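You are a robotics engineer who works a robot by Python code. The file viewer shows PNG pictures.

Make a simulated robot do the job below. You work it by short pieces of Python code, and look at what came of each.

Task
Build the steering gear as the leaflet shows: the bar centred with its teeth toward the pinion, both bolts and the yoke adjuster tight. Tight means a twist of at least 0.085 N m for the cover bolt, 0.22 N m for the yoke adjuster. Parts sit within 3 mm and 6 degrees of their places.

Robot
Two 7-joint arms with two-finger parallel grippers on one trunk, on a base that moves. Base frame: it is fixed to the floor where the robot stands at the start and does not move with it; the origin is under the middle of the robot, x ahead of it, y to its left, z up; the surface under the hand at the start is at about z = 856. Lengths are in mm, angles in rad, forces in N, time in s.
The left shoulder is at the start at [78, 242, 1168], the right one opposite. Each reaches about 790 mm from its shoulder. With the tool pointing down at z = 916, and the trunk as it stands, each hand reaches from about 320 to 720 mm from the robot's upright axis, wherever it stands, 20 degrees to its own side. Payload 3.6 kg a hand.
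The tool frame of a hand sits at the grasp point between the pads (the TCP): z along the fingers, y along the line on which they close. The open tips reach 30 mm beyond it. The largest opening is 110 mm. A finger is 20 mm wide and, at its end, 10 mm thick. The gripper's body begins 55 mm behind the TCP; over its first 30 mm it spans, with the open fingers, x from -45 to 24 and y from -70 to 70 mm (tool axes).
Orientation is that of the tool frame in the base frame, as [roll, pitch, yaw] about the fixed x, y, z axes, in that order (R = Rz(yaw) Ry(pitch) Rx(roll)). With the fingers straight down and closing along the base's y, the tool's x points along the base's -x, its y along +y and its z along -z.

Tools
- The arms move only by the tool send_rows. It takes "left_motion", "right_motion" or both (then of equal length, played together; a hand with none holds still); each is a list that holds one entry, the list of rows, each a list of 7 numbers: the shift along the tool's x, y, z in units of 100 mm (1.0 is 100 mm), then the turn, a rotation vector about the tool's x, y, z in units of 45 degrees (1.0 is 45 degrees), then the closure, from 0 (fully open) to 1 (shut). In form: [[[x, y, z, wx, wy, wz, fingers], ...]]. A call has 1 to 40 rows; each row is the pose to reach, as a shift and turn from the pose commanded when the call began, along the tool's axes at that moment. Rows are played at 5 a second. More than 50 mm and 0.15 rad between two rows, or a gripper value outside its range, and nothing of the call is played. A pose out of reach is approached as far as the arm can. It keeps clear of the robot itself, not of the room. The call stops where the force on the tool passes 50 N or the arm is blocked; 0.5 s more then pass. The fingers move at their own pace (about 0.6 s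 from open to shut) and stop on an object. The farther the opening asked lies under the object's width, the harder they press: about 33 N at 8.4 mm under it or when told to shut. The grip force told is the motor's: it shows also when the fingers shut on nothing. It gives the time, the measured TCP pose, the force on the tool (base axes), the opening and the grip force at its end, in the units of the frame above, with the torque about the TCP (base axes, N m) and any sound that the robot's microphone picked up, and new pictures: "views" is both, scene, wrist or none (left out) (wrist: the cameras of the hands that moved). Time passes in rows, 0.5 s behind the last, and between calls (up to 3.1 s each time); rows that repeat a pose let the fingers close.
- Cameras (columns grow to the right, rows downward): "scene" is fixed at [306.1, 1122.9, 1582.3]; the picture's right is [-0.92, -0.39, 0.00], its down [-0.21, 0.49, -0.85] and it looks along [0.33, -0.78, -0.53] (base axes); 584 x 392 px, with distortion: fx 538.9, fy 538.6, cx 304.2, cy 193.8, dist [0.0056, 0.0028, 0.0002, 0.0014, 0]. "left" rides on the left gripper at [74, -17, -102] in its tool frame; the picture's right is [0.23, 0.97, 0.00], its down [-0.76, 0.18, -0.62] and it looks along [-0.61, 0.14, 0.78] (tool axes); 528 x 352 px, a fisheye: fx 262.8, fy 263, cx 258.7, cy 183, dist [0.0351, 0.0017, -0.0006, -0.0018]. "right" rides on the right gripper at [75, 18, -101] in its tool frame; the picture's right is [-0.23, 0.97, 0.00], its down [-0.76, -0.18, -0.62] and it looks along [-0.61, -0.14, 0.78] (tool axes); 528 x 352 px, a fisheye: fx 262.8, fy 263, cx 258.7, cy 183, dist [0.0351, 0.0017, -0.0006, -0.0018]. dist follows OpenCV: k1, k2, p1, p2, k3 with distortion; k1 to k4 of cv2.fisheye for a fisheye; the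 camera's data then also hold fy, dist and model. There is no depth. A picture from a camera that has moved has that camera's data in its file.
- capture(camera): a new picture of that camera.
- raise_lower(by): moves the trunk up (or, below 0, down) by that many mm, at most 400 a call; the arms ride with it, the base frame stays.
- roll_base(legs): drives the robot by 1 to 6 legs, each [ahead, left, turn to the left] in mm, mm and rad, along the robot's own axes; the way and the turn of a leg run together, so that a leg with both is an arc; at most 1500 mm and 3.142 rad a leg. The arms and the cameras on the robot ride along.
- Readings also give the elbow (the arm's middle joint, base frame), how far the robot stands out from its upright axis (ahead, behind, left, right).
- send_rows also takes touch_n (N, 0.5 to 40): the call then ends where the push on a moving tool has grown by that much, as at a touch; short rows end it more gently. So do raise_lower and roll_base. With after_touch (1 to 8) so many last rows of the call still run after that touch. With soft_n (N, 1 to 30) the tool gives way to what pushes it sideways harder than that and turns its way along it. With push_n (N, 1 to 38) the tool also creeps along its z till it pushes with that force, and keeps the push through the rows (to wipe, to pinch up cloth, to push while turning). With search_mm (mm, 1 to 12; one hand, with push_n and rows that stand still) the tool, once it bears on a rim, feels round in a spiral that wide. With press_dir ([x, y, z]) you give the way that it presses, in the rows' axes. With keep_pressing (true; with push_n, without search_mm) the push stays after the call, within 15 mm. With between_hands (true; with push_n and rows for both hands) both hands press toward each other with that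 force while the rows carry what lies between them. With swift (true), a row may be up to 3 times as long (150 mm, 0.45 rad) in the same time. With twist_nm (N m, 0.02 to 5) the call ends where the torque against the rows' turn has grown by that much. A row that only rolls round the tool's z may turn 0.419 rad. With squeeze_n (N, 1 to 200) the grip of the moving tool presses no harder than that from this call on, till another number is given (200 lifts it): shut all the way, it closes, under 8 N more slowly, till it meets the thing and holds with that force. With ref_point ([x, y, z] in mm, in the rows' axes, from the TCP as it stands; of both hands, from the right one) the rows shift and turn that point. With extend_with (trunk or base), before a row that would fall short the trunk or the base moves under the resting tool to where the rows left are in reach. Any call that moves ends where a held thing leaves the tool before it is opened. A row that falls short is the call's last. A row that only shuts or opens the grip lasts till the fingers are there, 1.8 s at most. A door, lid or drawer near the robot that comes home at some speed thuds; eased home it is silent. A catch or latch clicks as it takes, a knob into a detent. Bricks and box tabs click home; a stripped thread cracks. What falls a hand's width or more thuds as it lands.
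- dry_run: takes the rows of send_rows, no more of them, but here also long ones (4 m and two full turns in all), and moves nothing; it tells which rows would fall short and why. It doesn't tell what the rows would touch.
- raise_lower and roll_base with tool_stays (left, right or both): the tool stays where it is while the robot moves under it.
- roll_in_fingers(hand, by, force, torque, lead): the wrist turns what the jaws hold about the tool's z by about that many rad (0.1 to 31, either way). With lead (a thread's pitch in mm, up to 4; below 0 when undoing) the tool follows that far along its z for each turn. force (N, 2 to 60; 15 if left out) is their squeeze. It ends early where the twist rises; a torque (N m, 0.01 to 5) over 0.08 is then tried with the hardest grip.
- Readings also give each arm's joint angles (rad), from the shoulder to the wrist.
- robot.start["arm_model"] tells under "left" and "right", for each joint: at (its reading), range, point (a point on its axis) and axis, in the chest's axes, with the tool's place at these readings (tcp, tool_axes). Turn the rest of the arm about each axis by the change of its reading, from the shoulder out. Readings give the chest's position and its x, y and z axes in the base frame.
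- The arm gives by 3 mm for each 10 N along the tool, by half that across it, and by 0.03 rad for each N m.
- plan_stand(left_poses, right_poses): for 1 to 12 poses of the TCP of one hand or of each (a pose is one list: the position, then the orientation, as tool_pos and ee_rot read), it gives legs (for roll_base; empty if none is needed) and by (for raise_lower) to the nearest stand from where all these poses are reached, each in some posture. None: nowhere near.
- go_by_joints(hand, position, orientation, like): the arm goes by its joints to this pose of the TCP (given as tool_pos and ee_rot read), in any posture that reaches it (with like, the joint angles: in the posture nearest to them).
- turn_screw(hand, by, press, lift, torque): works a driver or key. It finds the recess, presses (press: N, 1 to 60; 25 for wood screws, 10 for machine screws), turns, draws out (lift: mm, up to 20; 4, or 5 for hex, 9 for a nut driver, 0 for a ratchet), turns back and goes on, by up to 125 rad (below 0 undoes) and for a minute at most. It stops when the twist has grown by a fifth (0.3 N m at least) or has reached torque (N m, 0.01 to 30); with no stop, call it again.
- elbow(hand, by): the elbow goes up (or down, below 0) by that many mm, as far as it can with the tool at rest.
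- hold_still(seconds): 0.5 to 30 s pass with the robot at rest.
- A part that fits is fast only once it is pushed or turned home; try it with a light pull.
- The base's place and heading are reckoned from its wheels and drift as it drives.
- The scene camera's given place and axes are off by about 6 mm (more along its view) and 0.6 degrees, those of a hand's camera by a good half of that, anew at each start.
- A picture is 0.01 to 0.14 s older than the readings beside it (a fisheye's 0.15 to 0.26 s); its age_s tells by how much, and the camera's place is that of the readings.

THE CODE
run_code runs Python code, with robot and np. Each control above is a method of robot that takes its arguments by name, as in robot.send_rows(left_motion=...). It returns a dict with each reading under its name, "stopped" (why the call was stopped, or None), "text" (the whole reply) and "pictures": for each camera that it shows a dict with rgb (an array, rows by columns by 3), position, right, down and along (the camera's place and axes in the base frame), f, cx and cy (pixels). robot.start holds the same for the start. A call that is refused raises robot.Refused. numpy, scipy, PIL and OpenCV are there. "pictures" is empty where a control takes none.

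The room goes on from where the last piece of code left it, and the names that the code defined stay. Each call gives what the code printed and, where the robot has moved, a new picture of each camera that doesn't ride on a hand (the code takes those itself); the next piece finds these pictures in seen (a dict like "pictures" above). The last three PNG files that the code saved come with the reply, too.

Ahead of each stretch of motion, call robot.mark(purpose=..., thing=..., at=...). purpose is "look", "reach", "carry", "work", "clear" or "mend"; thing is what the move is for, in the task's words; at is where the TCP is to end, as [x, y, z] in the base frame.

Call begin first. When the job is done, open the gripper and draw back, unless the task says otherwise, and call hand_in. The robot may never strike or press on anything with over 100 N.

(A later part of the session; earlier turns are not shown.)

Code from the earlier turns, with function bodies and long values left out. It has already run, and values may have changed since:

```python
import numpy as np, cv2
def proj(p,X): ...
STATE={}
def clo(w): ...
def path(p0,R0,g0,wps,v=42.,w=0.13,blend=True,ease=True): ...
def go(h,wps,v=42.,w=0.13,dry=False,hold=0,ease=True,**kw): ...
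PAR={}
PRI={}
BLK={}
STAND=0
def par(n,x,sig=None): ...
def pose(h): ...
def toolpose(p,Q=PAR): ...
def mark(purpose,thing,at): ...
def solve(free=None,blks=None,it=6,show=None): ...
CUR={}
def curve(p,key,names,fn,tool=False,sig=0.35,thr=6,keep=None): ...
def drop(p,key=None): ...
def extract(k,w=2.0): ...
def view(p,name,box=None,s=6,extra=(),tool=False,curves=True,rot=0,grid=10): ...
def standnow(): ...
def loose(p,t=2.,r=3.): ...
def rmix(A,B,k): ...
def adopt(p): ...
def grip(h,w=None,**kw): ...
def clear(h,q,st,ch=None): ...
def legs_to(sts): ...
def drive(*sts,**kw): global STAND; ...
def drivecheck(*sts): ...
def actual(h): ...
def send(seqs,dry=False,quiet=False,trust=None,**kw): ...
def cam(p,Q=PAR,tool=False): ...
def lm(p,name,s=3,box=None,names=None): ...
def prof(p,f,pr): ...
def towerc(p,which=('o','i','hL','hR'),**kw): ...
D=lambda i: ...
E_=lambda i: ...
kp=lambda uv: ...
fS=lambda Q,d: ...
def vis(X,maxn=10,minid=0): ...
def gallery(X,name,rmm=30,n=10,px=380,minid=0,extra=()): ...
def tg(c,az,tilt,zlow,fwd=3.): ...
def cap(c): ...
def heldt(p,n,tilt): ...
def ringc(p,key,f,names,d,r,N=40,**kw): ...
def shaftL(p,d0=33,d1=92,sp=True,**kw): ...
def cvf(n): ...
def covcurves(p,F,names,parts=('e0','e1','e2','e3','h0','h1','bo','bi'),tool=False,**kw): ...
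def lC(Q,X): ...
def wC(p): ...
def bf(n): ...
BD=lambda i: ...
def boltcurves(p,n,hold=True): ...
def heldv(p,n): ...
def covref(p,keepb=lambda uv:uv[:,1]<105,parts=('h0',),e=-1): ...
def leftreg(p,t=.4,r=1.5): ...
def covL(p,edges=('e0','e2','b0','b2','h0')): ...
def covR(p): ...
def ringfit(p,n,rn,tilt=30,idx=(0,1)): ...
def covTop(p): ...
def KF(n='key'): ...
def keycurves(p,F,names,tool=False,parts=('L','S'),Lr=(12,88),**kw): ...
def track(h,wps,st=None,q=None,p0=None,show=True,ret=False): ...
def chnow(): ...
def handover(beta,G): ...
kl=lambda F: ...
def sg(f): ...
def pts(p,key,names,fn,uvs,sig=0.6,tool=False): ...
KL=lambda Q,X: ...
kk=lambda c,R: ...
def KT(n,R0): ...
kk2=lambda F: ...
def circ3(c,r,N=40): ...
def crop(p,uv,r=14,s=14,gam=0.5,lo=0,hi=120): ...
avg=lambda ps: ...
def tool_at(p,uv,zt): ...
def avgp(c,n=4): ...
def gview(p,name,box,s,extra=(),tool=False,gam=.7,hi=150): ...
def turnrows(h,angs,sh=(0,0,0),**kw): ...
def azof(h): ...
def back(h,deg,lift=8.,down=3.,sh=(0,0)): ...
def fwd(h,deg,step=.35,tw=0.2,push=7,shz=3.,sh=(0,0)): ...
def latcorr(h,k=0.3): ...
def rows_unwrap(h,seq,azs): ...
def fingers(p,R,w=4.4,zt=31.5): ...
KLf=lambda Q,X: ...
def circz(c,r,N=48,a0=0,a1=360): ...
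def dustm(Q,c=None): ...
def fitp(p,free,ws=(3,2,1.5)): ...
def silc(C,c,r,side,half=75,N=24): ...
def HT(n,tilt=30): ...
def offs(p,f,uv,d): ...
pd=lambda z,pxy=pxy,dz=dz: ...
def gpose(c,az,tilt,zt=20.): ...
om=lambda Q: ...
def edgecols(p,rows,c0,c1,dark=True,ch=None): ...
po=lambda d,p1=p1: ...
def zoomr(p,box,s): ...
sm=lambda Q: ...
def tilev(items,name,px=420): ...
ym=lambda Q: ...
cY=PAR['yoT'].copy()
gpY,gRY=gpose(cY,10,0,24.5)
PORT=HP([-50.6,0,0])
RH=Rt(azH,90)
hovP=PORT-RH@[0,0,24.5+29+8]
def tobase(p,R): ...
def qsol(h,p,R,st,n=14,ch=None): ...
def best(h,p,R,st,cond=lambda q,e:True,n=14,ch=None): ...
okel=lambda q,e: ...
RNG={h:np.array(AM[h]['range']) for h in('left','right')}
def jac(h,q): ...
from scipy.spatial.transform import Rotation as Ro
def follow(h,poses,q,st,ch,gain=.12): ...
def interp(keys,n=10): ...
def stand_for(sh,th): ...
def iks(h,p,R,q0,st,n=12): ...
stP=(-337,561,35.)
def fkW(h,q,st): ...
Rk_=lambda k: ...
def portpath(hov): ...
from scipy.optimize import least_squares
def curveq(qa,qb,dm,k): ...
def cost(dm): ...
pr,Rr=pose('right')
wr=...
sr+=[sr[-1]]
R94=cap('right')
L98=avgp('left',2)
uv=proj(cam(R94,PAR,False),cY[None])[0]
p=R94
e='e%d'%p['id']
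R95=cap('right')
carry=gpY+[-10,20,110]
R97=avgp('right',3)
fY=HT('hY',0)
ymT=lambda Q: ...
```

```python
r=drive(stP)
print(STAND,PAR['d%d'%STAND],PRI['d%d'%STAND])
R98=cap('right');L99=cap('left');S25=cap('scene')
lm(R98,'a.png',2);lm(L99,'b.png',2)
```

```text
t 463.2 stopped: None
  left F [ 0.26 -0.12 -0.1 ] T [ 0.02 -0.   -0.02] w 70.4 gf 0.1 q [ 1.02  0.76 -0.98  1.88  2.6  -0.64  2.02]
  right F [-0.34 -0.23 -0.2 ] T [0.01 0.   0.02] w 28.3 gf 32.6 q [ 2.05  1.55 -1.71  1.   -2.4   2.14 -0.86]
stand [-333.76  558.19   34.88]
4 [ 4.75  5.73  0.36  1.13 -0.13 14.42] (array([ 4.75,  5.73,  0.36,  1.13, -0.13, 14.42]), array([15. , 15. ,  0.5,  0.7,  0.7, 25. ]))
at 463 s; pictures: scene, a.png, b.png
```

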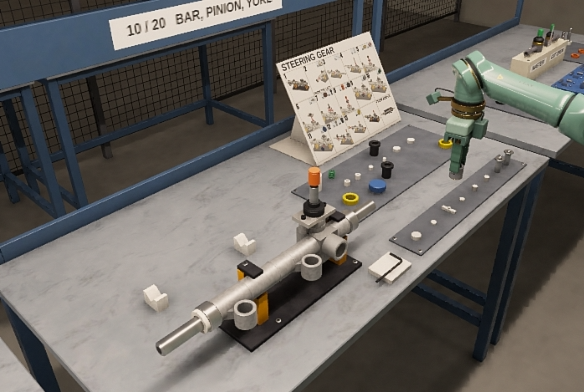

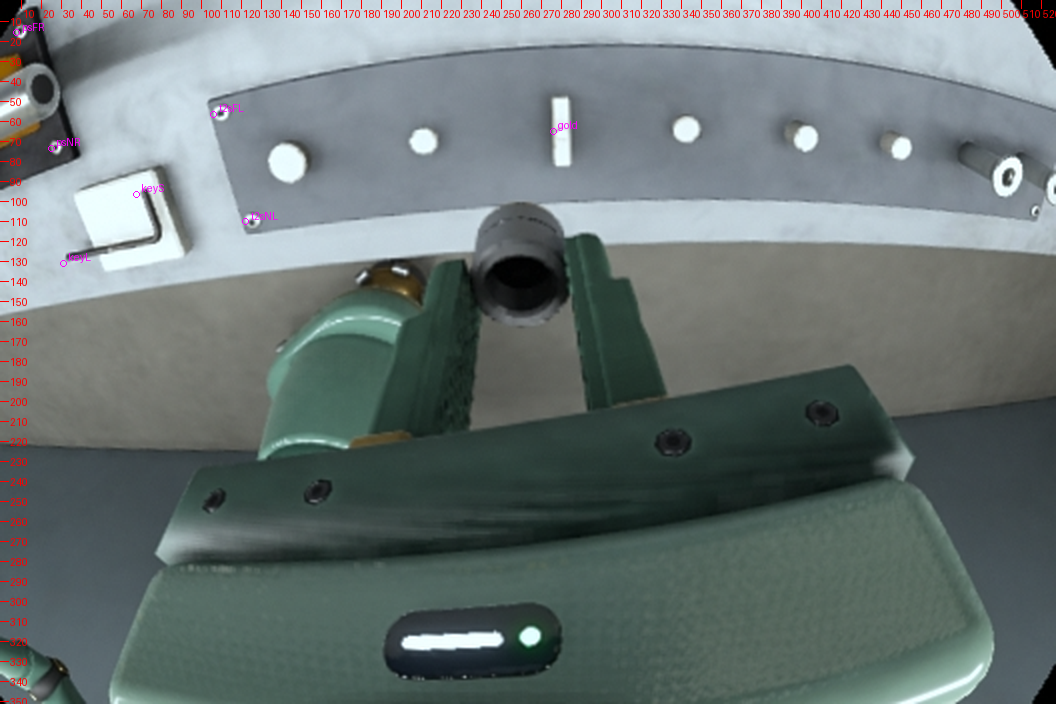

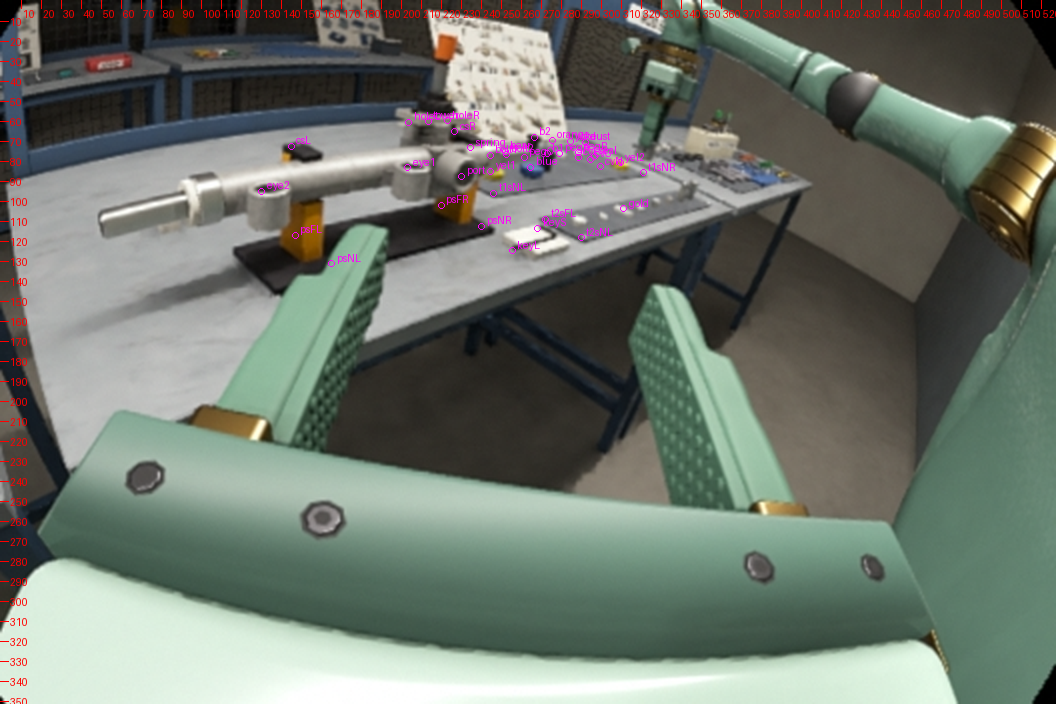

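```python
def blobc(p,uv,r=4,dark=False):
    g=cv2.cvtColor(p['rgb'],cv2.COLOR_RGB2GRAY).astype(float);x,y=int(round(uv[0])),int(round(uv[1]))
    a=g[y-r:y+r+1,x-r:x+r+1];m=a>(np.percentile(a,25)+a.max())/2
    import scipy.ndimage as ni
    m=ni.binary_fill_holes(m);yy,xx=np.nonzero(m);return np.array([x-r+xx.mean(),y-r+yy.mean()])
ob={'t2sFL':(110,56),'t2sNL':(125.5,110),'psNR':(27.5,73),'psFR':(10,16)}
uvs=[blobc(R98,u,5) for u in ob.values()];print(np.round(uvs,1))
pts(R98,'reg',[],lambda Q,ns=list(ob):[Q[n] for n in ns],uvs,0.6)
pts(L99,'reg',[],lambda Q:[Q['eye2'],Q['eye1']],[(133.5,96.5),(205.5,84)],1.5)
solve(['d4','e%d'%R98['id'],'e%d'%L99['id']]);print(PAR['d4'],PAR['e%d'%R98['id']],standnow(),pose('right')[0])
view(R98,'a.png',(0,0,150,130),7,extra=[circz(PAR[n],4) for n in ob],curves=False)
def circh(c,ax,r,N=48,a0=0,a1=360):
    ax=np.array(ax,float);e1=np.cross([0,0,1.],ax);e1/=np.linalg.norm(e1);e2=np.cross(ax,e1);a=np.radians(np.linspace(a0,a1,N));return np.array(c)+r*(np.outer(np.cos(a),e1)+np.outer(np.sin(a),e2))
AX=RH[:,2].copy()
view(L99,'b.png',(110,50,260,130),8,extra=[circz(PAR['eye1'],18),circz(PAR['eye2'],18),circh(PORT,AX,21.8),circh(PORT,AX,15.2)],curves=False)
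```

```text
[[109.8  56.3]
 [125.6 109.4]
 [ 27.8  73.1]
 [ 10.1  15.9]]
[ 4.91  8.84  0.62  1.23 -0.08  6.76] [-0.05  0.    0.2   0.88 -0.08  0.21] [-331.69  567.8    34.44] [ 365.21  158.26 1019.02]
at 463 s; pictures: a.png, b.png
```

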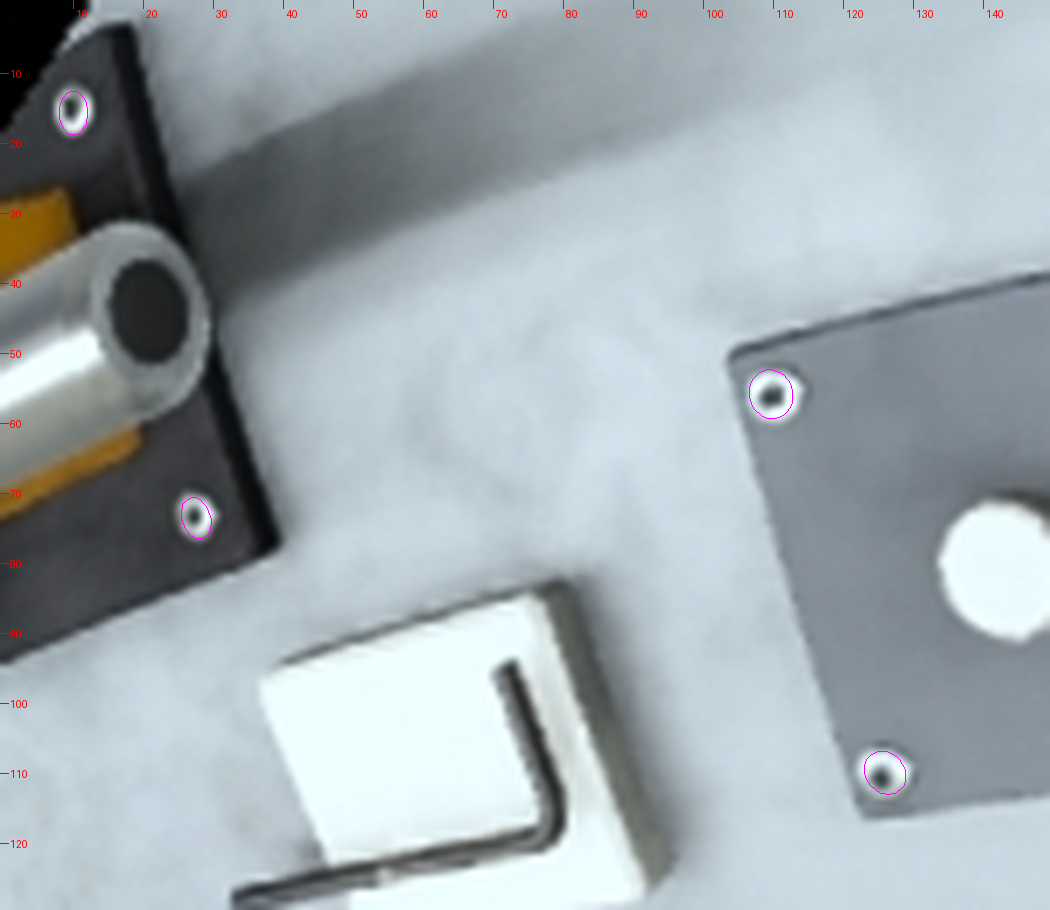

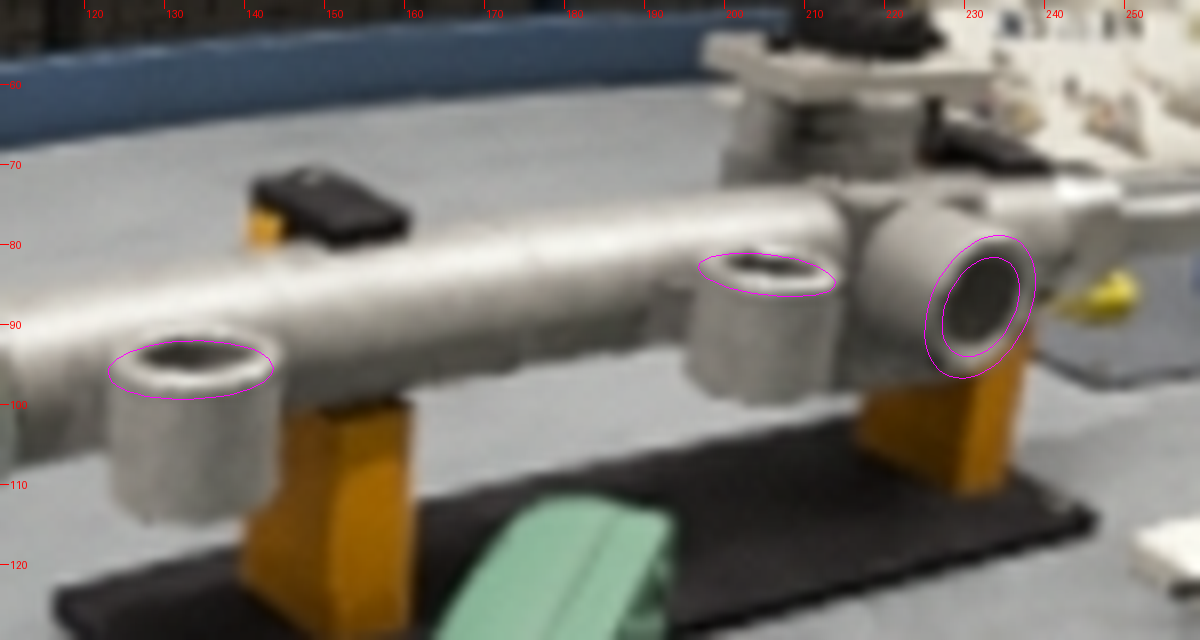

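```python
def jpath(h,pe,Re,qguess,dmfun,N0=60,v=44,w=.135,g=1.,qa=None):
    st=standnow();qa=np.array(STATE[h+'_joint angles']) if qa is None else qa;qb=iks(h,pe,Re,qguess,st)[0]
    dm=dmfun(qa,qb,st);p0,R0=pose(h);pa,Ra=fkW(h,qa,st);pb,Rb_=fkW(h,qb,st)
    P=[]
    for k in np.linspace(0,1,N0+1):
        p,R=fkW(h,curveq(qa,qb,dm,k),st);P.append((p+(1-k)*(p0-pa)+k*(pe-pb),rmix(np.eye(3),R0@Ra.T,1-k)@rmix(np.eye(3),Re@Rb_.T,k)@R))
    c=np.r_[0,np.cumsum([max(np.linalg.norm(b[0]-a[0])/v,Ro.from_matrix(a[1].T@b[1]).magnitude()/w) for a,b in zip(P,P[1:])])]
    n=int(np.ceil(c[-1]+1));tt=np.r_[.5,np.arange(1.5,n-.49,1),n-.0][:]*0+np.cumsum(np.r_[.5,np.ones(n-1),.5]);tt=tt/tt[-1]*c[-1]
    out=[]
    for t in tt:
        x=np.interp(t,c,np.arange(N0+1));i_=min(int(x),N0-1);f=x-i_
        out.append((P[i_][0]+(P[i_+1][0]-P[i_][0])*f,rmix(P[i_][1],P[i_+1][1],f),g))
    return out,qb,dm
def dm_port(qa,qb,st,z0=1010):
    def cost(dm):
        r=[dm*3]
        for k in np.linspace(.1,.95,12):
            q=curveq(qa,qb,dm,k);pw,Rw=fkW('right',q,st);tip=pw+55*Rw[:,2]
            lim=np.interp(k,[0,.3,.6,.9,1],[450,385,355,370,385]);zl=np.interp(k,[0,.6,1],[z0,1000,946])
            r.append([max(0,tip[0]-lim)/4,(pw[2]-zl)/25,max(0,pw[1]-530)/10]);r.append(np.maximum(0,.3-np.minimum(q-RNG['right'][:,0],RNG['right'][:,1]-q))*30)
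        return np.concatenate(r)
    return least_squares(cost,np.zeros(7)).x
ch=chnow();hovP=PORT-RH@[0,0,24.6+29+14]
sP,qb,dm=jpath('right',hovP,RH,[1.2,1.2,-1.7,1.9,0.1,-1.8,-0.6],dm_port);print(len(sP),qb.round(2))
for p,R,g in sP[::2]: print(p.round(),(p+54*R[:,2]).round())
r=send({'right':sP+[(hovP+AX*40,RH,1.)]},dry=True)
```

```text
24 [ 1.02  1.14 -1.49  2.05  0.08 -1.92 -0.59]
[ 370.  165. 1015.] [371. 165. 961.]
[ 386.  199. 1000.] [393. 200. 946.]
[396. 245. 985.] [409. 252. 933.]
[399. 303. 975.] [416. 317. 926.]
[389. 369. 971.] [409. 393. 927.]
[368. 436. 976.] [391. 471. 940.]
[343. 493. 989.] [368. 534. 964.]
[ 322.  527. 1002.] [353. 570. 988.]
[ 313.  535. 1002.] [351. 572. 994.]
[311. 525. 987.] [357. 552. 980.]
[315. 512. 965.] [367. 526. 959.]
[328. 516. 947.] [382. 519. 945.]
every row is in reach
at 463 s; pictures: scene
```

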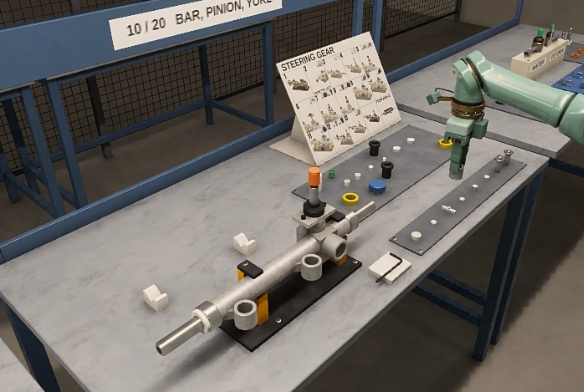

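```python
def curveq(qa,qb,dm,k):
    dm=np.reshape(dm,(-1,7))
    return qa+(qb-qa)*k+(4*k*(1-k)*dm[0] if len(dm)==1 else 6.75*k*(1-k)*((1-k)*dm[0]+k*dm[1]))
def dm_port(qa,qb,st,z0=1015,u0=400,tipl=55):
    ue=fkW('right',qb,st);ue=(ue[0]+tipl*ue[1][:,2])[0]
    def cost(dm):
        r=[dm*2]
        for k in np.linspace(.06,.95,16):
            q=curveq(qa,qb,dm,k);pw,Rw=fkW('right',q,st);tip=pw+tipl*Rw[:,2]
            lim=np.interp(tip[1],[250,400],[u0,355]) if k<.8 else np.interp(k,[.8,1],[355,ue]);zl=np.interp(k,[0,.55,1],[z0,1005,946])
            r.append([max(0,tip[0]-lim)/3,(pw[2]-zl)/20,max(0,pw[1]-528)/10]);r.append(np.maximum(0,.2-np.minimum(q-RNG['right'][:,0],RNG['right'][:,1]-q))*30)
        return np.concatenate(r)
    return least_squares(cost,np.zeros(14)).x
sP,qb,dm=jpath('right',hovP,RH,[1.2,1.2,-1.7,1.9,0.1,-1.8,-0.6],dm_port);print(len(sP),dm.round(2))
for p,R,g in sP[::2]: print(p.round(),(p+54*R[:,2]).round())
r=send({'right':sP+[(hovP+AX*40,RH,1.)]},dry=True)
```

```text
22 [ 0.05  0.24  0.07  0.25  0.25  0.17 -0.   -0.09  0.24 -0.12  0.39  0.02 -0.05  0.  ]
[ 366.  168. 1018.] [368. 170. 964.]
[ 368.  211. 1014.] [375. 220. 961.]
[ 366.  261. 1012.] [376. 278. 962.]
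[ 355.  322. 1010.] [369. 347. 965.]
[ 336.  392. 1009.] [353. 426. 970.]
[ 311.  463. 1007.] [331. 504. 979.]
[ 293.  512. 1002.] [321. 555. 985.]
[294. 528. 990.] [331. 566. 980.]
[303. 525. 974.] [349. 554. 968.]
[316. 520. 959.] [368. 536. 955.]
[330. 520. 947.] [384. 524. 947.]
every row is in reach
at 463 s; pictures: scene
```

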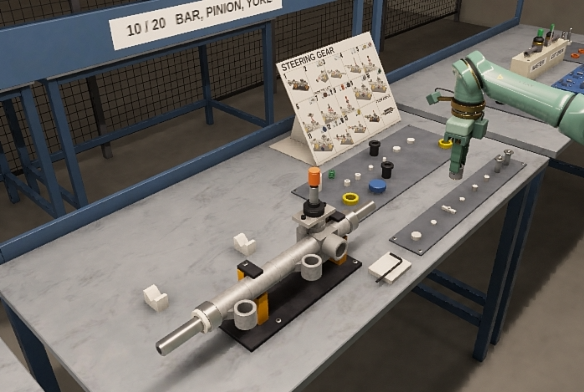

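```python
mark('carry','yoke',hovP)
r=send({'right':sP+[sP[-1]]})
R99=avgp('right',4);L100=avgp('left',2)
pm=lambda Q:[circh(PORT,AX,21.8),circh(PORT,AX,15.2)]
view(R99,'a.png',None,2,extra=pm(PAR),curves=False)
pr,Rr=toolpose(R99,PAR)
gview(R99,'b.png',(210,65,310,175),9,extra=pm(PAR)+[pr+c@Rr.T for c in ymT(PAR)],gam=.8,hi=240)
print(standnow(),chnow()[0])
```

```text
[right] read [333.93 524.09 945.67] est [333.68 522.62 945.49] miss [0.37 2.09 0.25] [-0.03  0.02  0.19] F [-0.77 -0.51 -0.3 ]
t 469.7 stopped: None
  right F [-0.77 -0.51 -0.3 ] T [ 0.02  0.02 -0.02] w 28.2 gf 32.8 q [ 0.9   1.13 -1.35  2.05  0.03 -1.88 -0.66]
[-331.48  567.55   34.44] [  61.64   -2.71 1165.6 ]
at 470 s; pictures: scene, a.png, b.png
```

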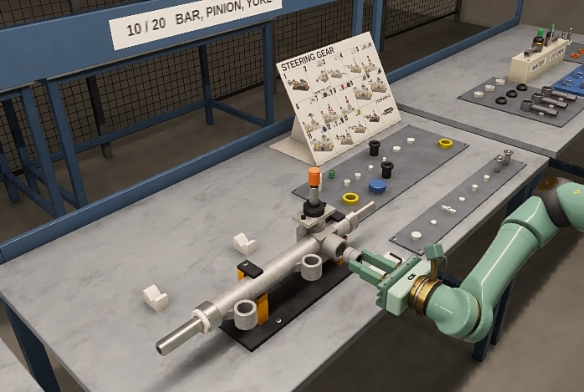

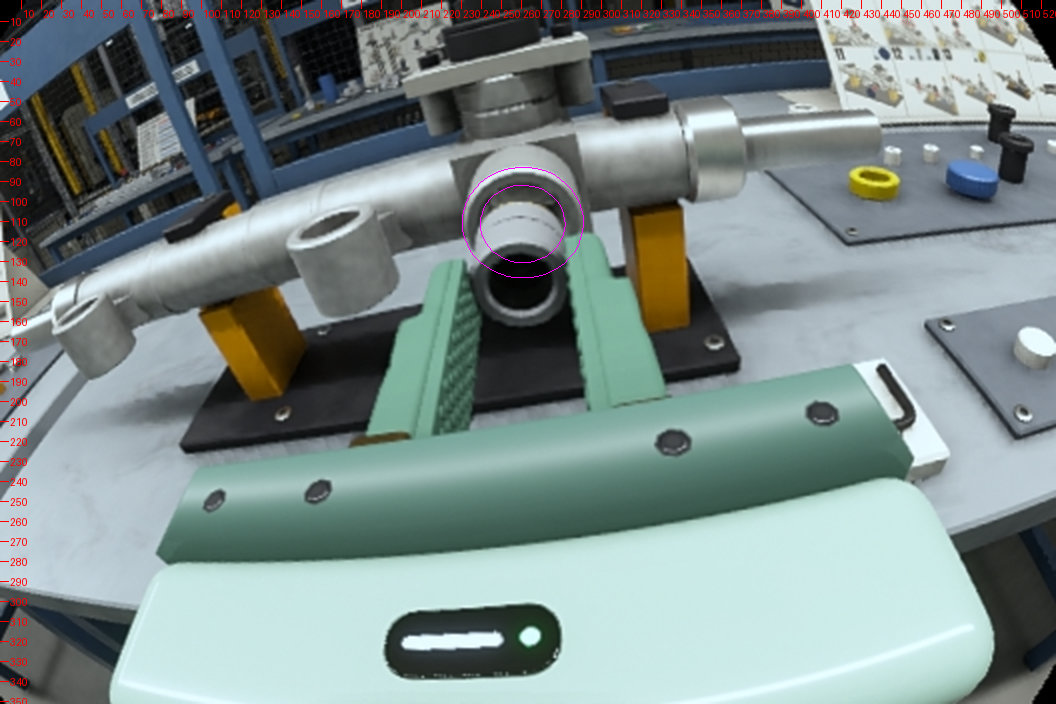

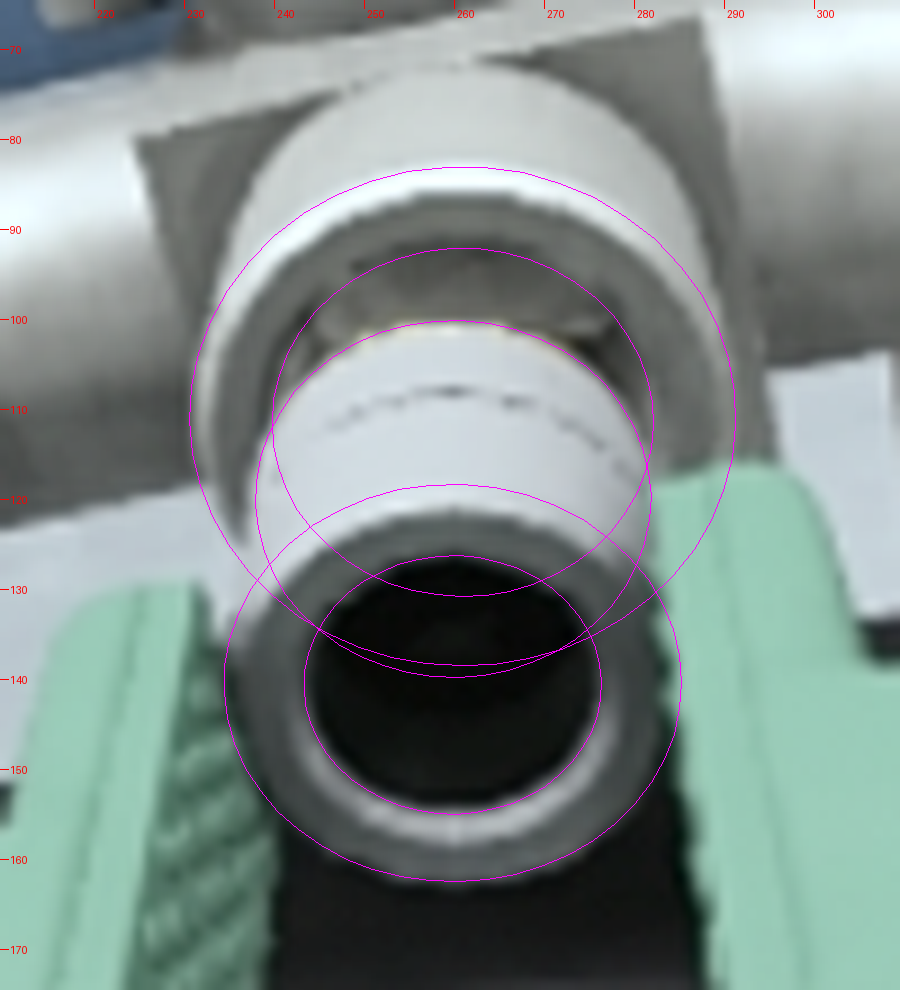

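```python
par('portC',PORT,[.7,.7,.7]);par('portD',[20.3,16.0,21.7,1.3],[1,1,.3,.5])
def portreg(p,lms=('psNR','psNL','t2sFL','t2sNL'),inner=(35,145),outer=(-10,190),t=4,rr=4):
    e='e%d'%p['id'];PRI[e][1][:]=[t,t,t,rr,rr,rr]
    C=cam(p,PAR,False)
    if lms:
        uvs=[blobc(p,proj(C,PAR[n][None])[0],7) for n in lms];print(np.round(uvs-proj(C,np.array([PAR[n] for n in lms])),1).tolist())
        pts(p,'reg',[],lambda Q:[Q[n] for n in lms],uvs,0.7);solve([e])
    n_=['portC','portD']
    curve(p,'p_o',n_,lambda Q,C:circh(Q['portC'],AX,Q['portD'][0],30,*outer))
    if inner: curve(p,'p_i',n_,lambda Q,C:circh(Q['portC'],AX,Q['portD'][1],20,*inner),thr=3)
    curve(p,'eye',['eye1','reye1'],lambda Q,C:circz(Q['eye1'],Q['reye1'][1],30))
    return e
print(PAR['reye1'],PAR['eye1'])
e=portreg(R99)
fitp(R99,[e,'portD','portC'],(2.5,2,1.5))
view(R99,'a.png',(135,55,305,165),7)
pr,Rr=toolpose(R99,PAR);print(pr,Rr.T@(PAR['portC']-pr),Rr.T@AX)
p=R99
curve(p,'h_f',['hY'],lambda Q,C:fY(Q,28.3,14.75,20,-60,60),tool=True)
curve(p,'h_r',['hY'],lambda Q,C:fY(Q,0.8,14.75,16,150,215),tool=True)
curve(p,'h_i',['hY'],lambda Q,C:fY(Q,0.9,9.55,20,110,250),tool=True)
for w in(2,1.5):
    for k in [k for k in CUR if k[0]==p['id'] and k[1].startswith('h_')]: extract(k,w)
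    solve(['hY'])
print(PAR['hY'],fY(PAR,29))
```

```text
[18.24 13.03] [408.91 597.88 960.03]
[[1.9, -0.8], [-0.8, 0.1], [-1.2, -4.7], [-0.1, 2.5]]
{'e322': array([ 0.22,  0.66, -0.15, -0.51,  4.57, -1.92]), 'portD': array([20.18, 16.65, 21.7 ,  1.3 ]), 'portC': array([400.83, 523.29, 944.8 ])}
[333.9  523.28 945.34] [-0.22  0.88 66.93] [0. 0. 1.]
[ 0.33  0.02 23.85 -0.06 -1.78] [ 0.27  0.02 52.85]
at 470 s; pictures: a.png
```

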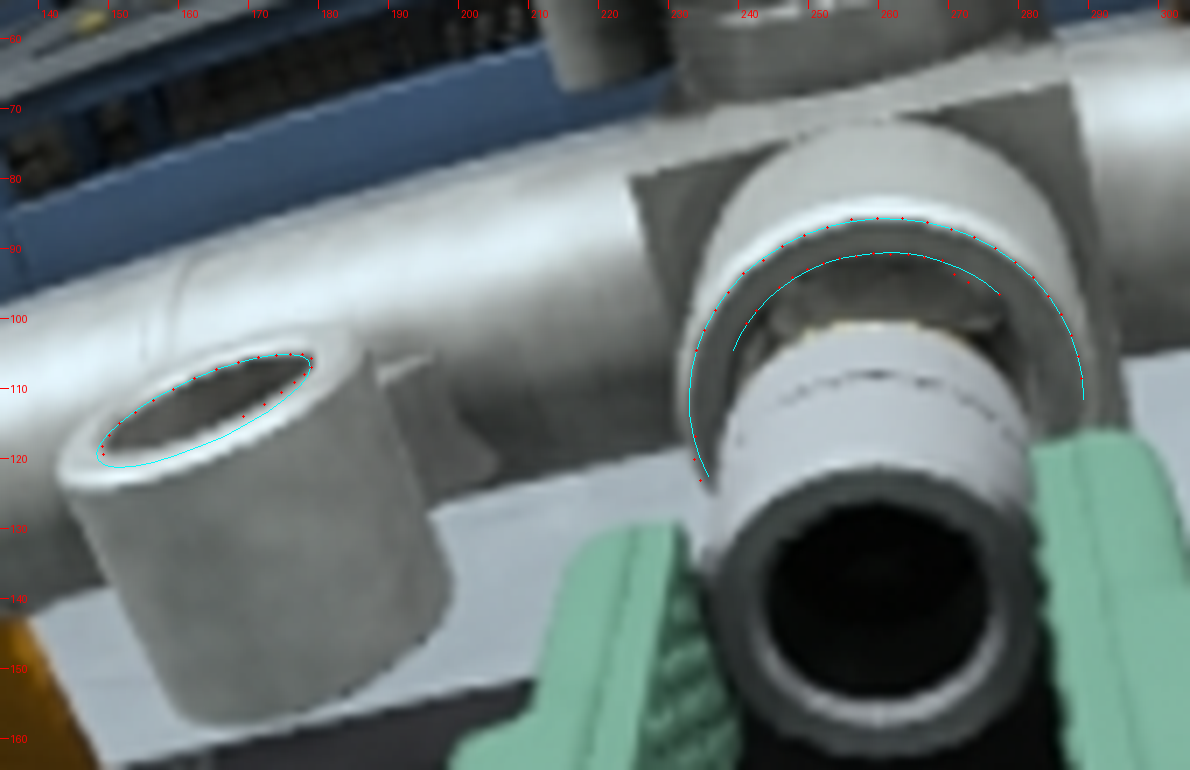

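```python
C=cam(R99,PAR,False)
uvs=[blobc(R99,u,4) for u in[(357,171),(141,207),(473.3,162.3),(511,206)]]
pts(R99,'reg',[],lambda Q:[Q[n] for n in('psNR','psNL','t2sFL','t2sNL')],uvs,0.7)
solve([e,'portD','portC']);print(PAR[e],PAR['portC'],PAR['portD'])
pr,Rr=toolpose(R99,PAR);pt_=Rr.T@(PAR['portC']-pr);print(pt_,Rr.T@AX)
adopt(R99);PC=PAR['portC'].copy()
tipY=fY(PAR,29)
pin_=lambda d,PC=PC,t=tipY.copy():PC+AX*d-RH@t     # yoke's front face at depth d
mark('carry','yoke',pin_(21))
r=send({'right':[(pin_(d),RH,1.) for d in(-9,-4,0,4,8,12,16,19,22,25,28)]},touch_n=6)
R100=avgp('right',3)
gview(R100,'b.png',(210,75,310,185),8,extra=ymT(PAR),tool=True,gam=.8,hi=240)
```

```text
[ 0.73  0.17 -0.24 -6.34 -2.31  3.59] [401.02 523.14 945.2 ] [20.2  16.68 21.7   1.3 ]
[-0.19  0.9  66.61] [-0.    0.01  1.  ]
  [right] read [372.08 521.87 946.07] est [372.07 522.78 944.93] miss [-4.09 -0.93  1.15] [ 0.28  0.32 -0.37] F [-1.4  -1.38 -0.1 ]
t 472.6 stopped: stopped in row 11 (right hand): the force on the tool changed by as much as was asked; the commanded pose now lies on the row's line, as far along as the tool got
  right F [-1.4  -1.38 -0.1 ] T [-0.01 -0.03 -0.03] w 28.2 gf 32.9 q [ 0.99  1.12 -1.39  1.93  0.02 -1.76 -0.68]
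at 473 s; pictures: scene, b.png
```

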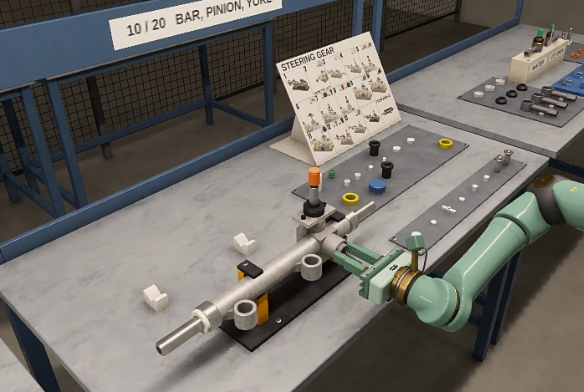

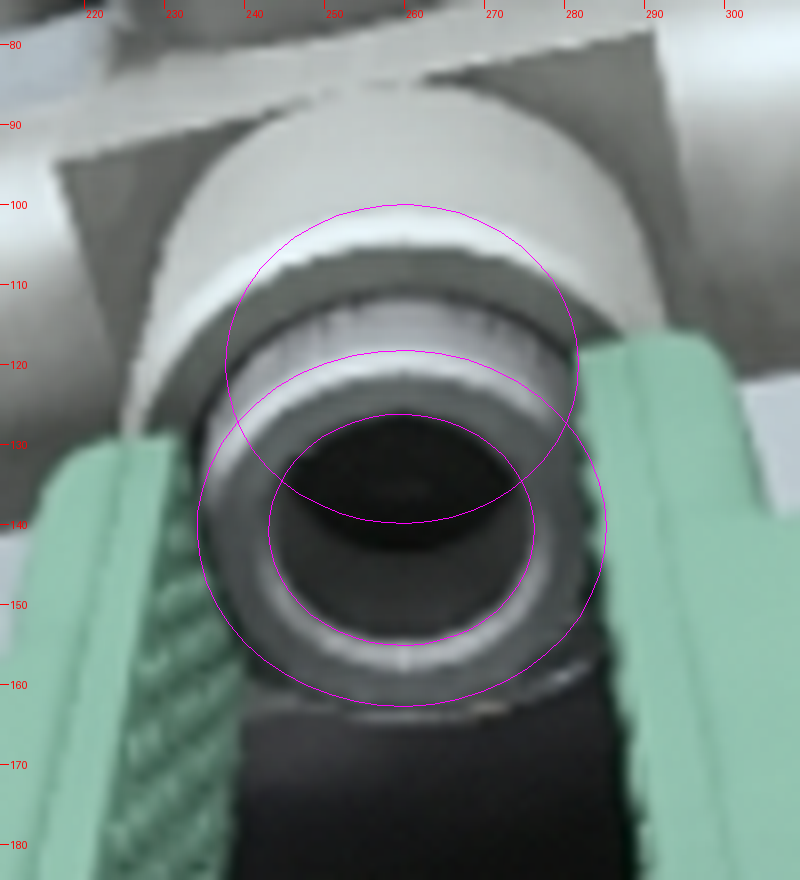

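```python
def port_in_tool(p,n,guess,outer=(35,160),zs=3.):
    par(n,guess,[2,2,zs]);ex=lambda Q,r,a0,a1,d=0:Q[n]+[0,0,d]+r*np.c_[np.sin(np.radians(np.linspace(a0,a1,24))),-np.cos(np.radians(np.linspace(a0,a1,24))),np.zeros(24)]
    curve(p,'t_o',[n,'portD'],lambda Q,C:ex(Q,Q['portD'][0],*outer),tool=True)
    return ex
ex_=port_in_tool(R100,'pt1',[0.2,0,30.],(10,135))
curve(R100,'t_sq',['pt1'],lambda Q,C:ex_(Q,21.7,-2,12,1.3),tool=True) if False else None
PRI['pt1'][1][:]=[.3,.3,3]
fitp(R100,['pt1'],(2.5,2))
view(R100,'a.png',(210,75,310,185),8,tool=True)
pa=actual('right')[0];print(pa,pose('right')[0])
```

```text
{'pt1': array([ 0.18,  0.29, 30.42])}
[372.08 521.87 946.07] [372.07 522.78 944.93]
at 473 s; pictures: a.png
```

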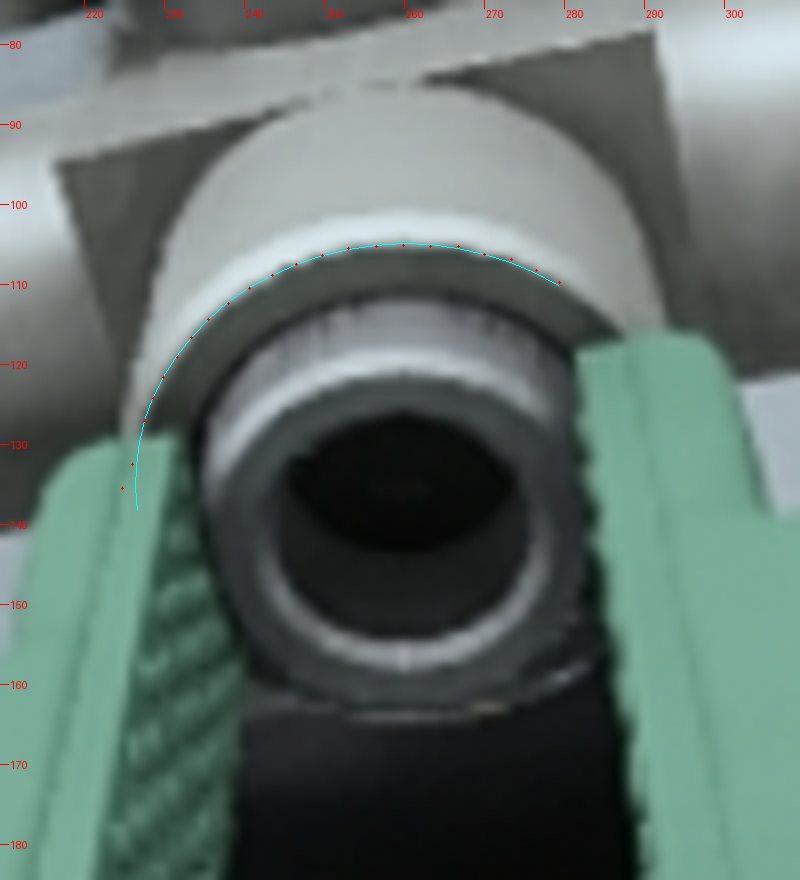

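```python
pc0=pose('right')[0]+[-0.4,-0.4,0]      # fingertips just at the port face
pf=lambda d,pc0=pc0.copy():pc0+AX*d
mark('work','yoke',pf(7.3))
r=send({'right':[(pf(-1),RH,clo(34)),(pf(-6),RH,clo(36)),(pf(-11),RH,clo(34)),(pf(-11),RH,clo(12)),(pf(-10),RH,clo(0.5))]},quiet=True)
print(STATE['right_width'])
r=send({'right':[(pf(d),RH,clo(0.5)) for d in(-7,-4,-1,2,4.5,6.3,7.3,7.3)]},touch_n=4)
R101=avgp('right',3)
ex_=port_in_tool(R101,'pt2',[0.2,0.2,23.],(10,170));PRI['pt2'][1][:]=[.4,.4,3]
fitp(R101,['pt2'],(2.5,2))
gview(R101,'a.png',(205,80,315,195),8,extra=[ex_(PAR,20.2,0,360),ex_(PAR,15.2,0,360)],tool=True,gam=.8,hi=240)
```

```text
0.0
  [right] read [379.21 523.11 946.57] est [379.   522.54 945.09] miss [0.24 0.64 1.65] [ 0.52  0.04 -0.26] F [-0.27  0.43  0.  ]
t 476.2 stopped: None
  right F [-0.27  0.43  0.  ] T [-0.04 -0.   -0.01] w 0.0 gf 23.9 q [ 0.99  1.12 -1.38  1.9   0.   -1.73 -0.68]
{'pt2': array([-0.05,  1.18, 21.97])}
at 476 s; pictures: scene, a.png
```

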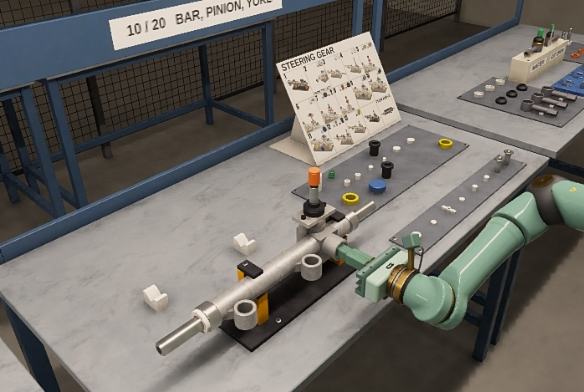

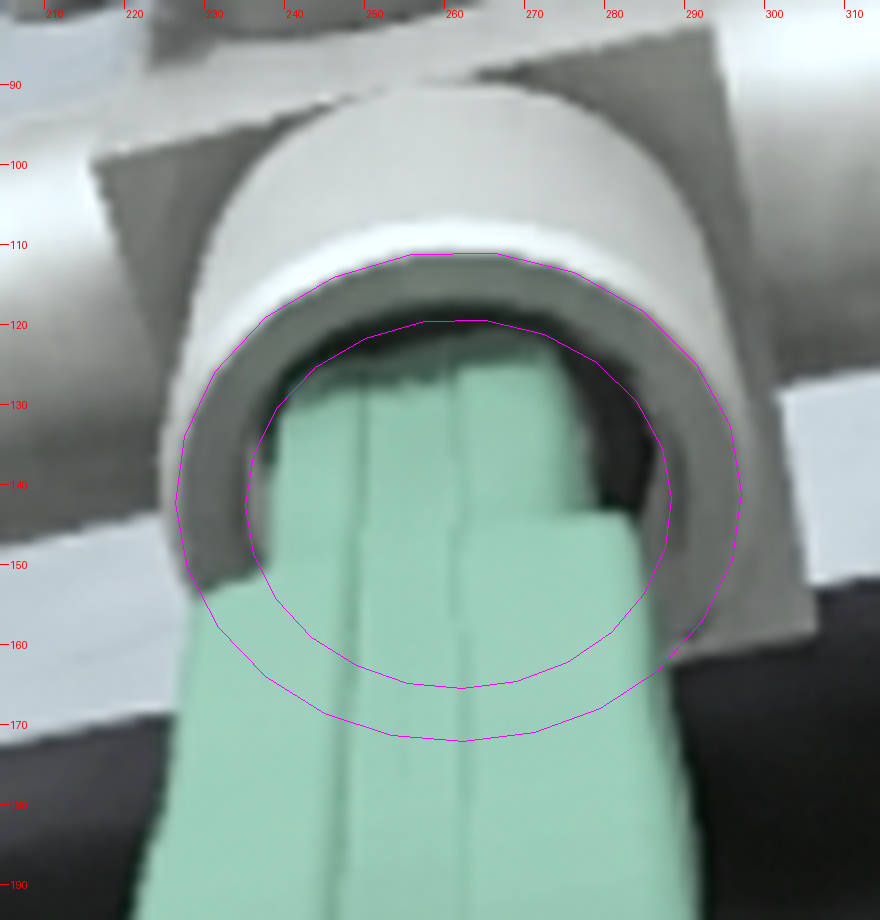

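```python
mark('clear','yoke',pf(-35))
r=send({'right':[(pf(0),RH,clo(0.5)),(pf(-12),RH,clo(3)),(pf(-26),RH,clo(25)),(pf(-35),RH,clo(34))]})
R102=avgp('right',5)
ex_=port_in_tool(R102,'pt3',[0.1,0.6,65.],(-30,210));PRI['pt3'][1][:]=[1,1,3]
fitp(R102,['pt3'],(2.5,2))
gview(R102,'a.png',(220,75,300,150),12,extra=[ex_(PAR,20.2,0,360),ex_(PAR,15.2,0,360,1.4),ex_(PAR,10.6,0,360,7.7),ex_(PAR,9.1,0,360,9.2)],tool=True,gam=.6,hi=200)
gview(R102,'b.png',(220,75,300,150),12,tool=True,gam=.6,hi=200)
```

```text
[right] read [336.85 521.25 945.67] est [336.69 521.85 945.  ] miss [ 0.17 -0.67  0.74] [ 0.25  0.12 -0.2 ] F [-0.16  0.15  0.6 ]
t 477.6 stopped: None
  right F [-0.16  0.15  0.6 ] T [0. 0. 0.] w 33.6 gf 0.0 q [ 0.91  1.13 -1.35  2.04  0.04 -1.89 -0.65]
{'pt3': array([ 0.92,  0.41, 59.87])}
at 478 s; pictures: scene, a.png, b.png
```

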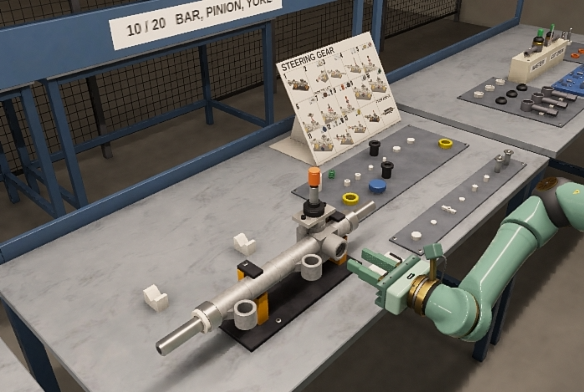

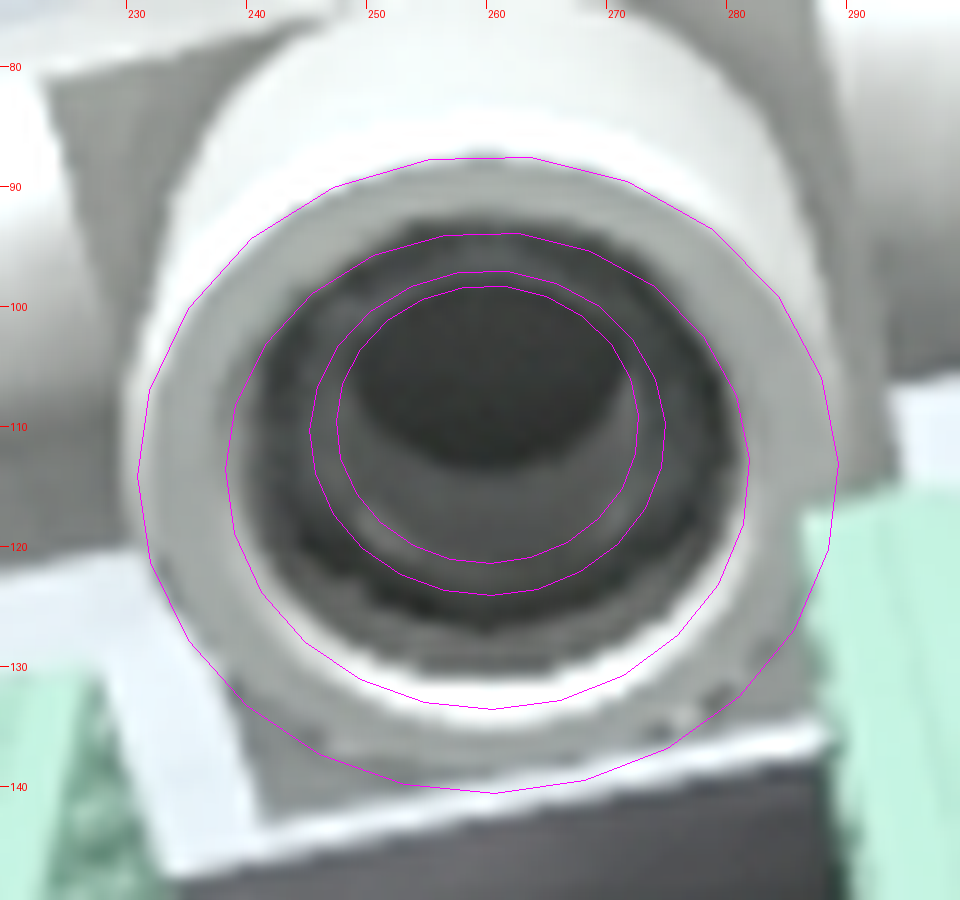

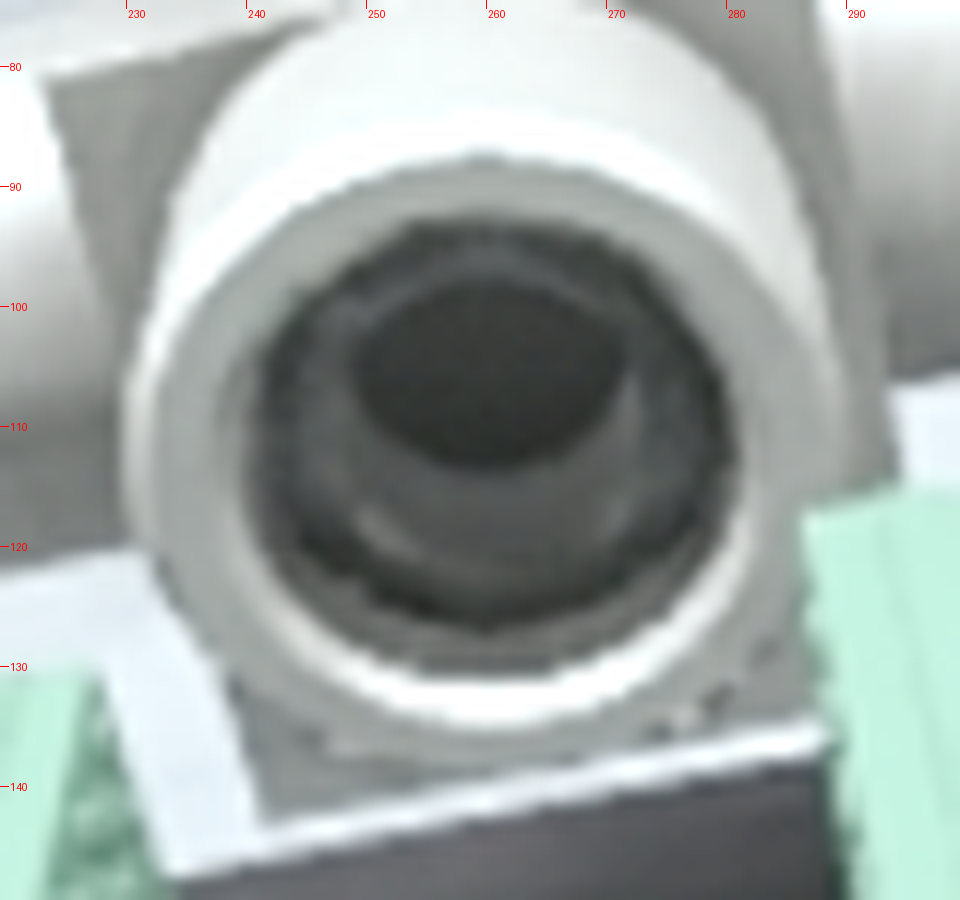

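```python
drop(R102)
stP=standnow();stS=(-50,535,stP[2]);dv=np.array([stS[0]-stP[0],stS[1]-stP[1],0])
cSp=PAR['spT'].copy();print(cSp)
gpS,gRS=gpose(cSp,-20,0,30.3-3.3)
preS=gpS+[0,0,75]-dv;print(preS)
def dm_back(qa,qb,st,z1=980,u0=420,tipl=32):
    ue=fkW('right',qa,st);ue=(ue[0]+tipl*ue[1][:,2])[0]
    def cost(dm):
        r=[dm*2]
        for k in np.linspace(.06,.95,16):
            q=curveq(qa,qb,dm,k);pw,Rw=fkW('right',q,st);tip=pw+tipl*Rw[:,2]
            lim=np.interp(tip[1],[270,400,480],[u0,365,ue]);zl=np.interp(k,[0,.45,1],[946,990,z1])
            r.append([max(0,tip[0]-lim)/3,(pw[2]-zl)/15,max(0,pw[1]-528)/10]);r.append(np.maximum(0,.25-np.minimum(q-RNG['right'][:,0],RNG['right'][:,1]-q))*30)
        return np.concatenate(r)
    return least_squares(cost,np.zeros(14)).x
ch=chnow()
sB,qb,dm=jpath('right',preS,gRS,[1.76,1.3,-1.48,.9,2.2,-2.04,-2.0],lambda a,b,s:dm_back(a,b,s,preS[2]),g=clo(32));print(len(sB),qb.round(2))
for p,R,g in sB[::2]: print(p.round(),(p+32*R[:,2]).round())
r=send({'right':sB+[(preS-[0,0,75],gRS,clo(30))]},dry=True)
for k in(.2,.4,.6,.8): print(clear('right',curveq(np.array(STATE['right_joint angles']),qb,dm,k),stP,ch))
```

```text
[691.96 208.61 874.29]
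[410.48 241.16 976.29]
21 [ 1.58  1.35 -1.32  0.94  2.14 -1.99 -1.96]
[333. 510. 948.] [365. 509. 947.]
[328. 464. 960.] [359. 460. 958.]
[335. 420. 970.] [366. 411. 966.]
[352. 375. 980.] [380. 360. 973.]
[371. 329. 986.] [395. 310. 976.]
[386. 290. 988.] [404. 269. 973.]
[395. 263. 987.] [407. 242. 966.]
[400. 248. 983.] [407. 230. 958.]
[403. 242. 979.] [407. 230. 950.]
[407. 242. 977.] [408. 236. 946.]
[410. 241. 976.] [410. 241. 944.]
every row is in reach
[(72, 'palm', 'bench'), (85, 'palm', 'port')]
[(80, 'palm', 'port'), (81, 'palm', 'bench')]
[(54, 'palm', 'bar'), (79, 'palm', 'tube')]
[(49, 'palm', 'bar'), (98, 'wrist', 'bar')]
at 478 s; pictures: scene
```

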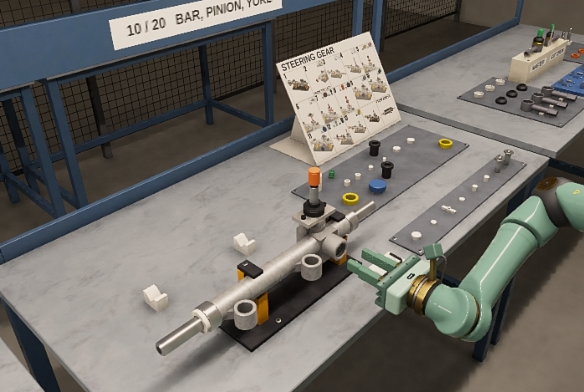

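```python
mark('reach','spring',gpS)
r=send({'right':sB})
drivecheck(stS)
r=drive(stS)
R103=avgp('right',2);L101=cap('left')
lm(R103,'a.png',2)
```

```text
[right] read [408.94 241.41 977.13] est [410.02 241.24 976.54] miss [-1.54  0.26  0.84] [ 0.36  0.01 -0.17] F [-0.4  -0.36  1.1 ]
t 482.2 stopped: None
  right F [-0.4  -0.36  1.1 ] T [-0.05 -0.02  0.  ] w 31.5 gf 0.1 q [ 1.27  1.32 -0.86  0.94  2.06 -2.1  -1.9 ]
[-331.  568.   34.] (300, 'palm', 'bench') (85, 'palm', 'bar')
[-296.  563.   34.] (274, 'palm', 'bench') (83, 'palm', 'bar')
[-261.  559.   34.] (249, 'palm', 'bench') (92, 'palm', 'bar')
[-226.  555.   34.] (227, 'palm', 'bench') (108, 'palm', 'bar')
[-191.  551.   34.] (209, 'palm', 'bench') (131, 'palm', 'bar')
[-156.  547.   34.] (194, 'palm', 'bench') (157, 'palm', 'bar')
[-120.  543.   34.] (184, 'palm', 'bench') (156, 'cam', 'leaflet')
[-85. 539.  34.] (160, 'palm', 'bar') (125, 'cam', 'leaflet')
[-50. 535.  34.] (133, 'palm', 'bar') (94, 'cam', 'leaflet')
t 485.4 stopped: None
  left F [ 0.46 -0.36  0.4 ] T [ 0.02  0.01 -0.04] w 70.4 gf 0.1 q [ 1.02  0.76 -0.99  1.88  2.61 -0.63  2.01]
  right F [0.31 0.87 1.2 ] T [-0.02  0.02 -0.02] w 31.5 gf 0.0 q [ 1.27  1.32 -0.86  0.95  2.05 -2.1  -1.9 ]
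stand [-48.41 534.16  34.44]
at 485 s; pictures: scene, a.png
```

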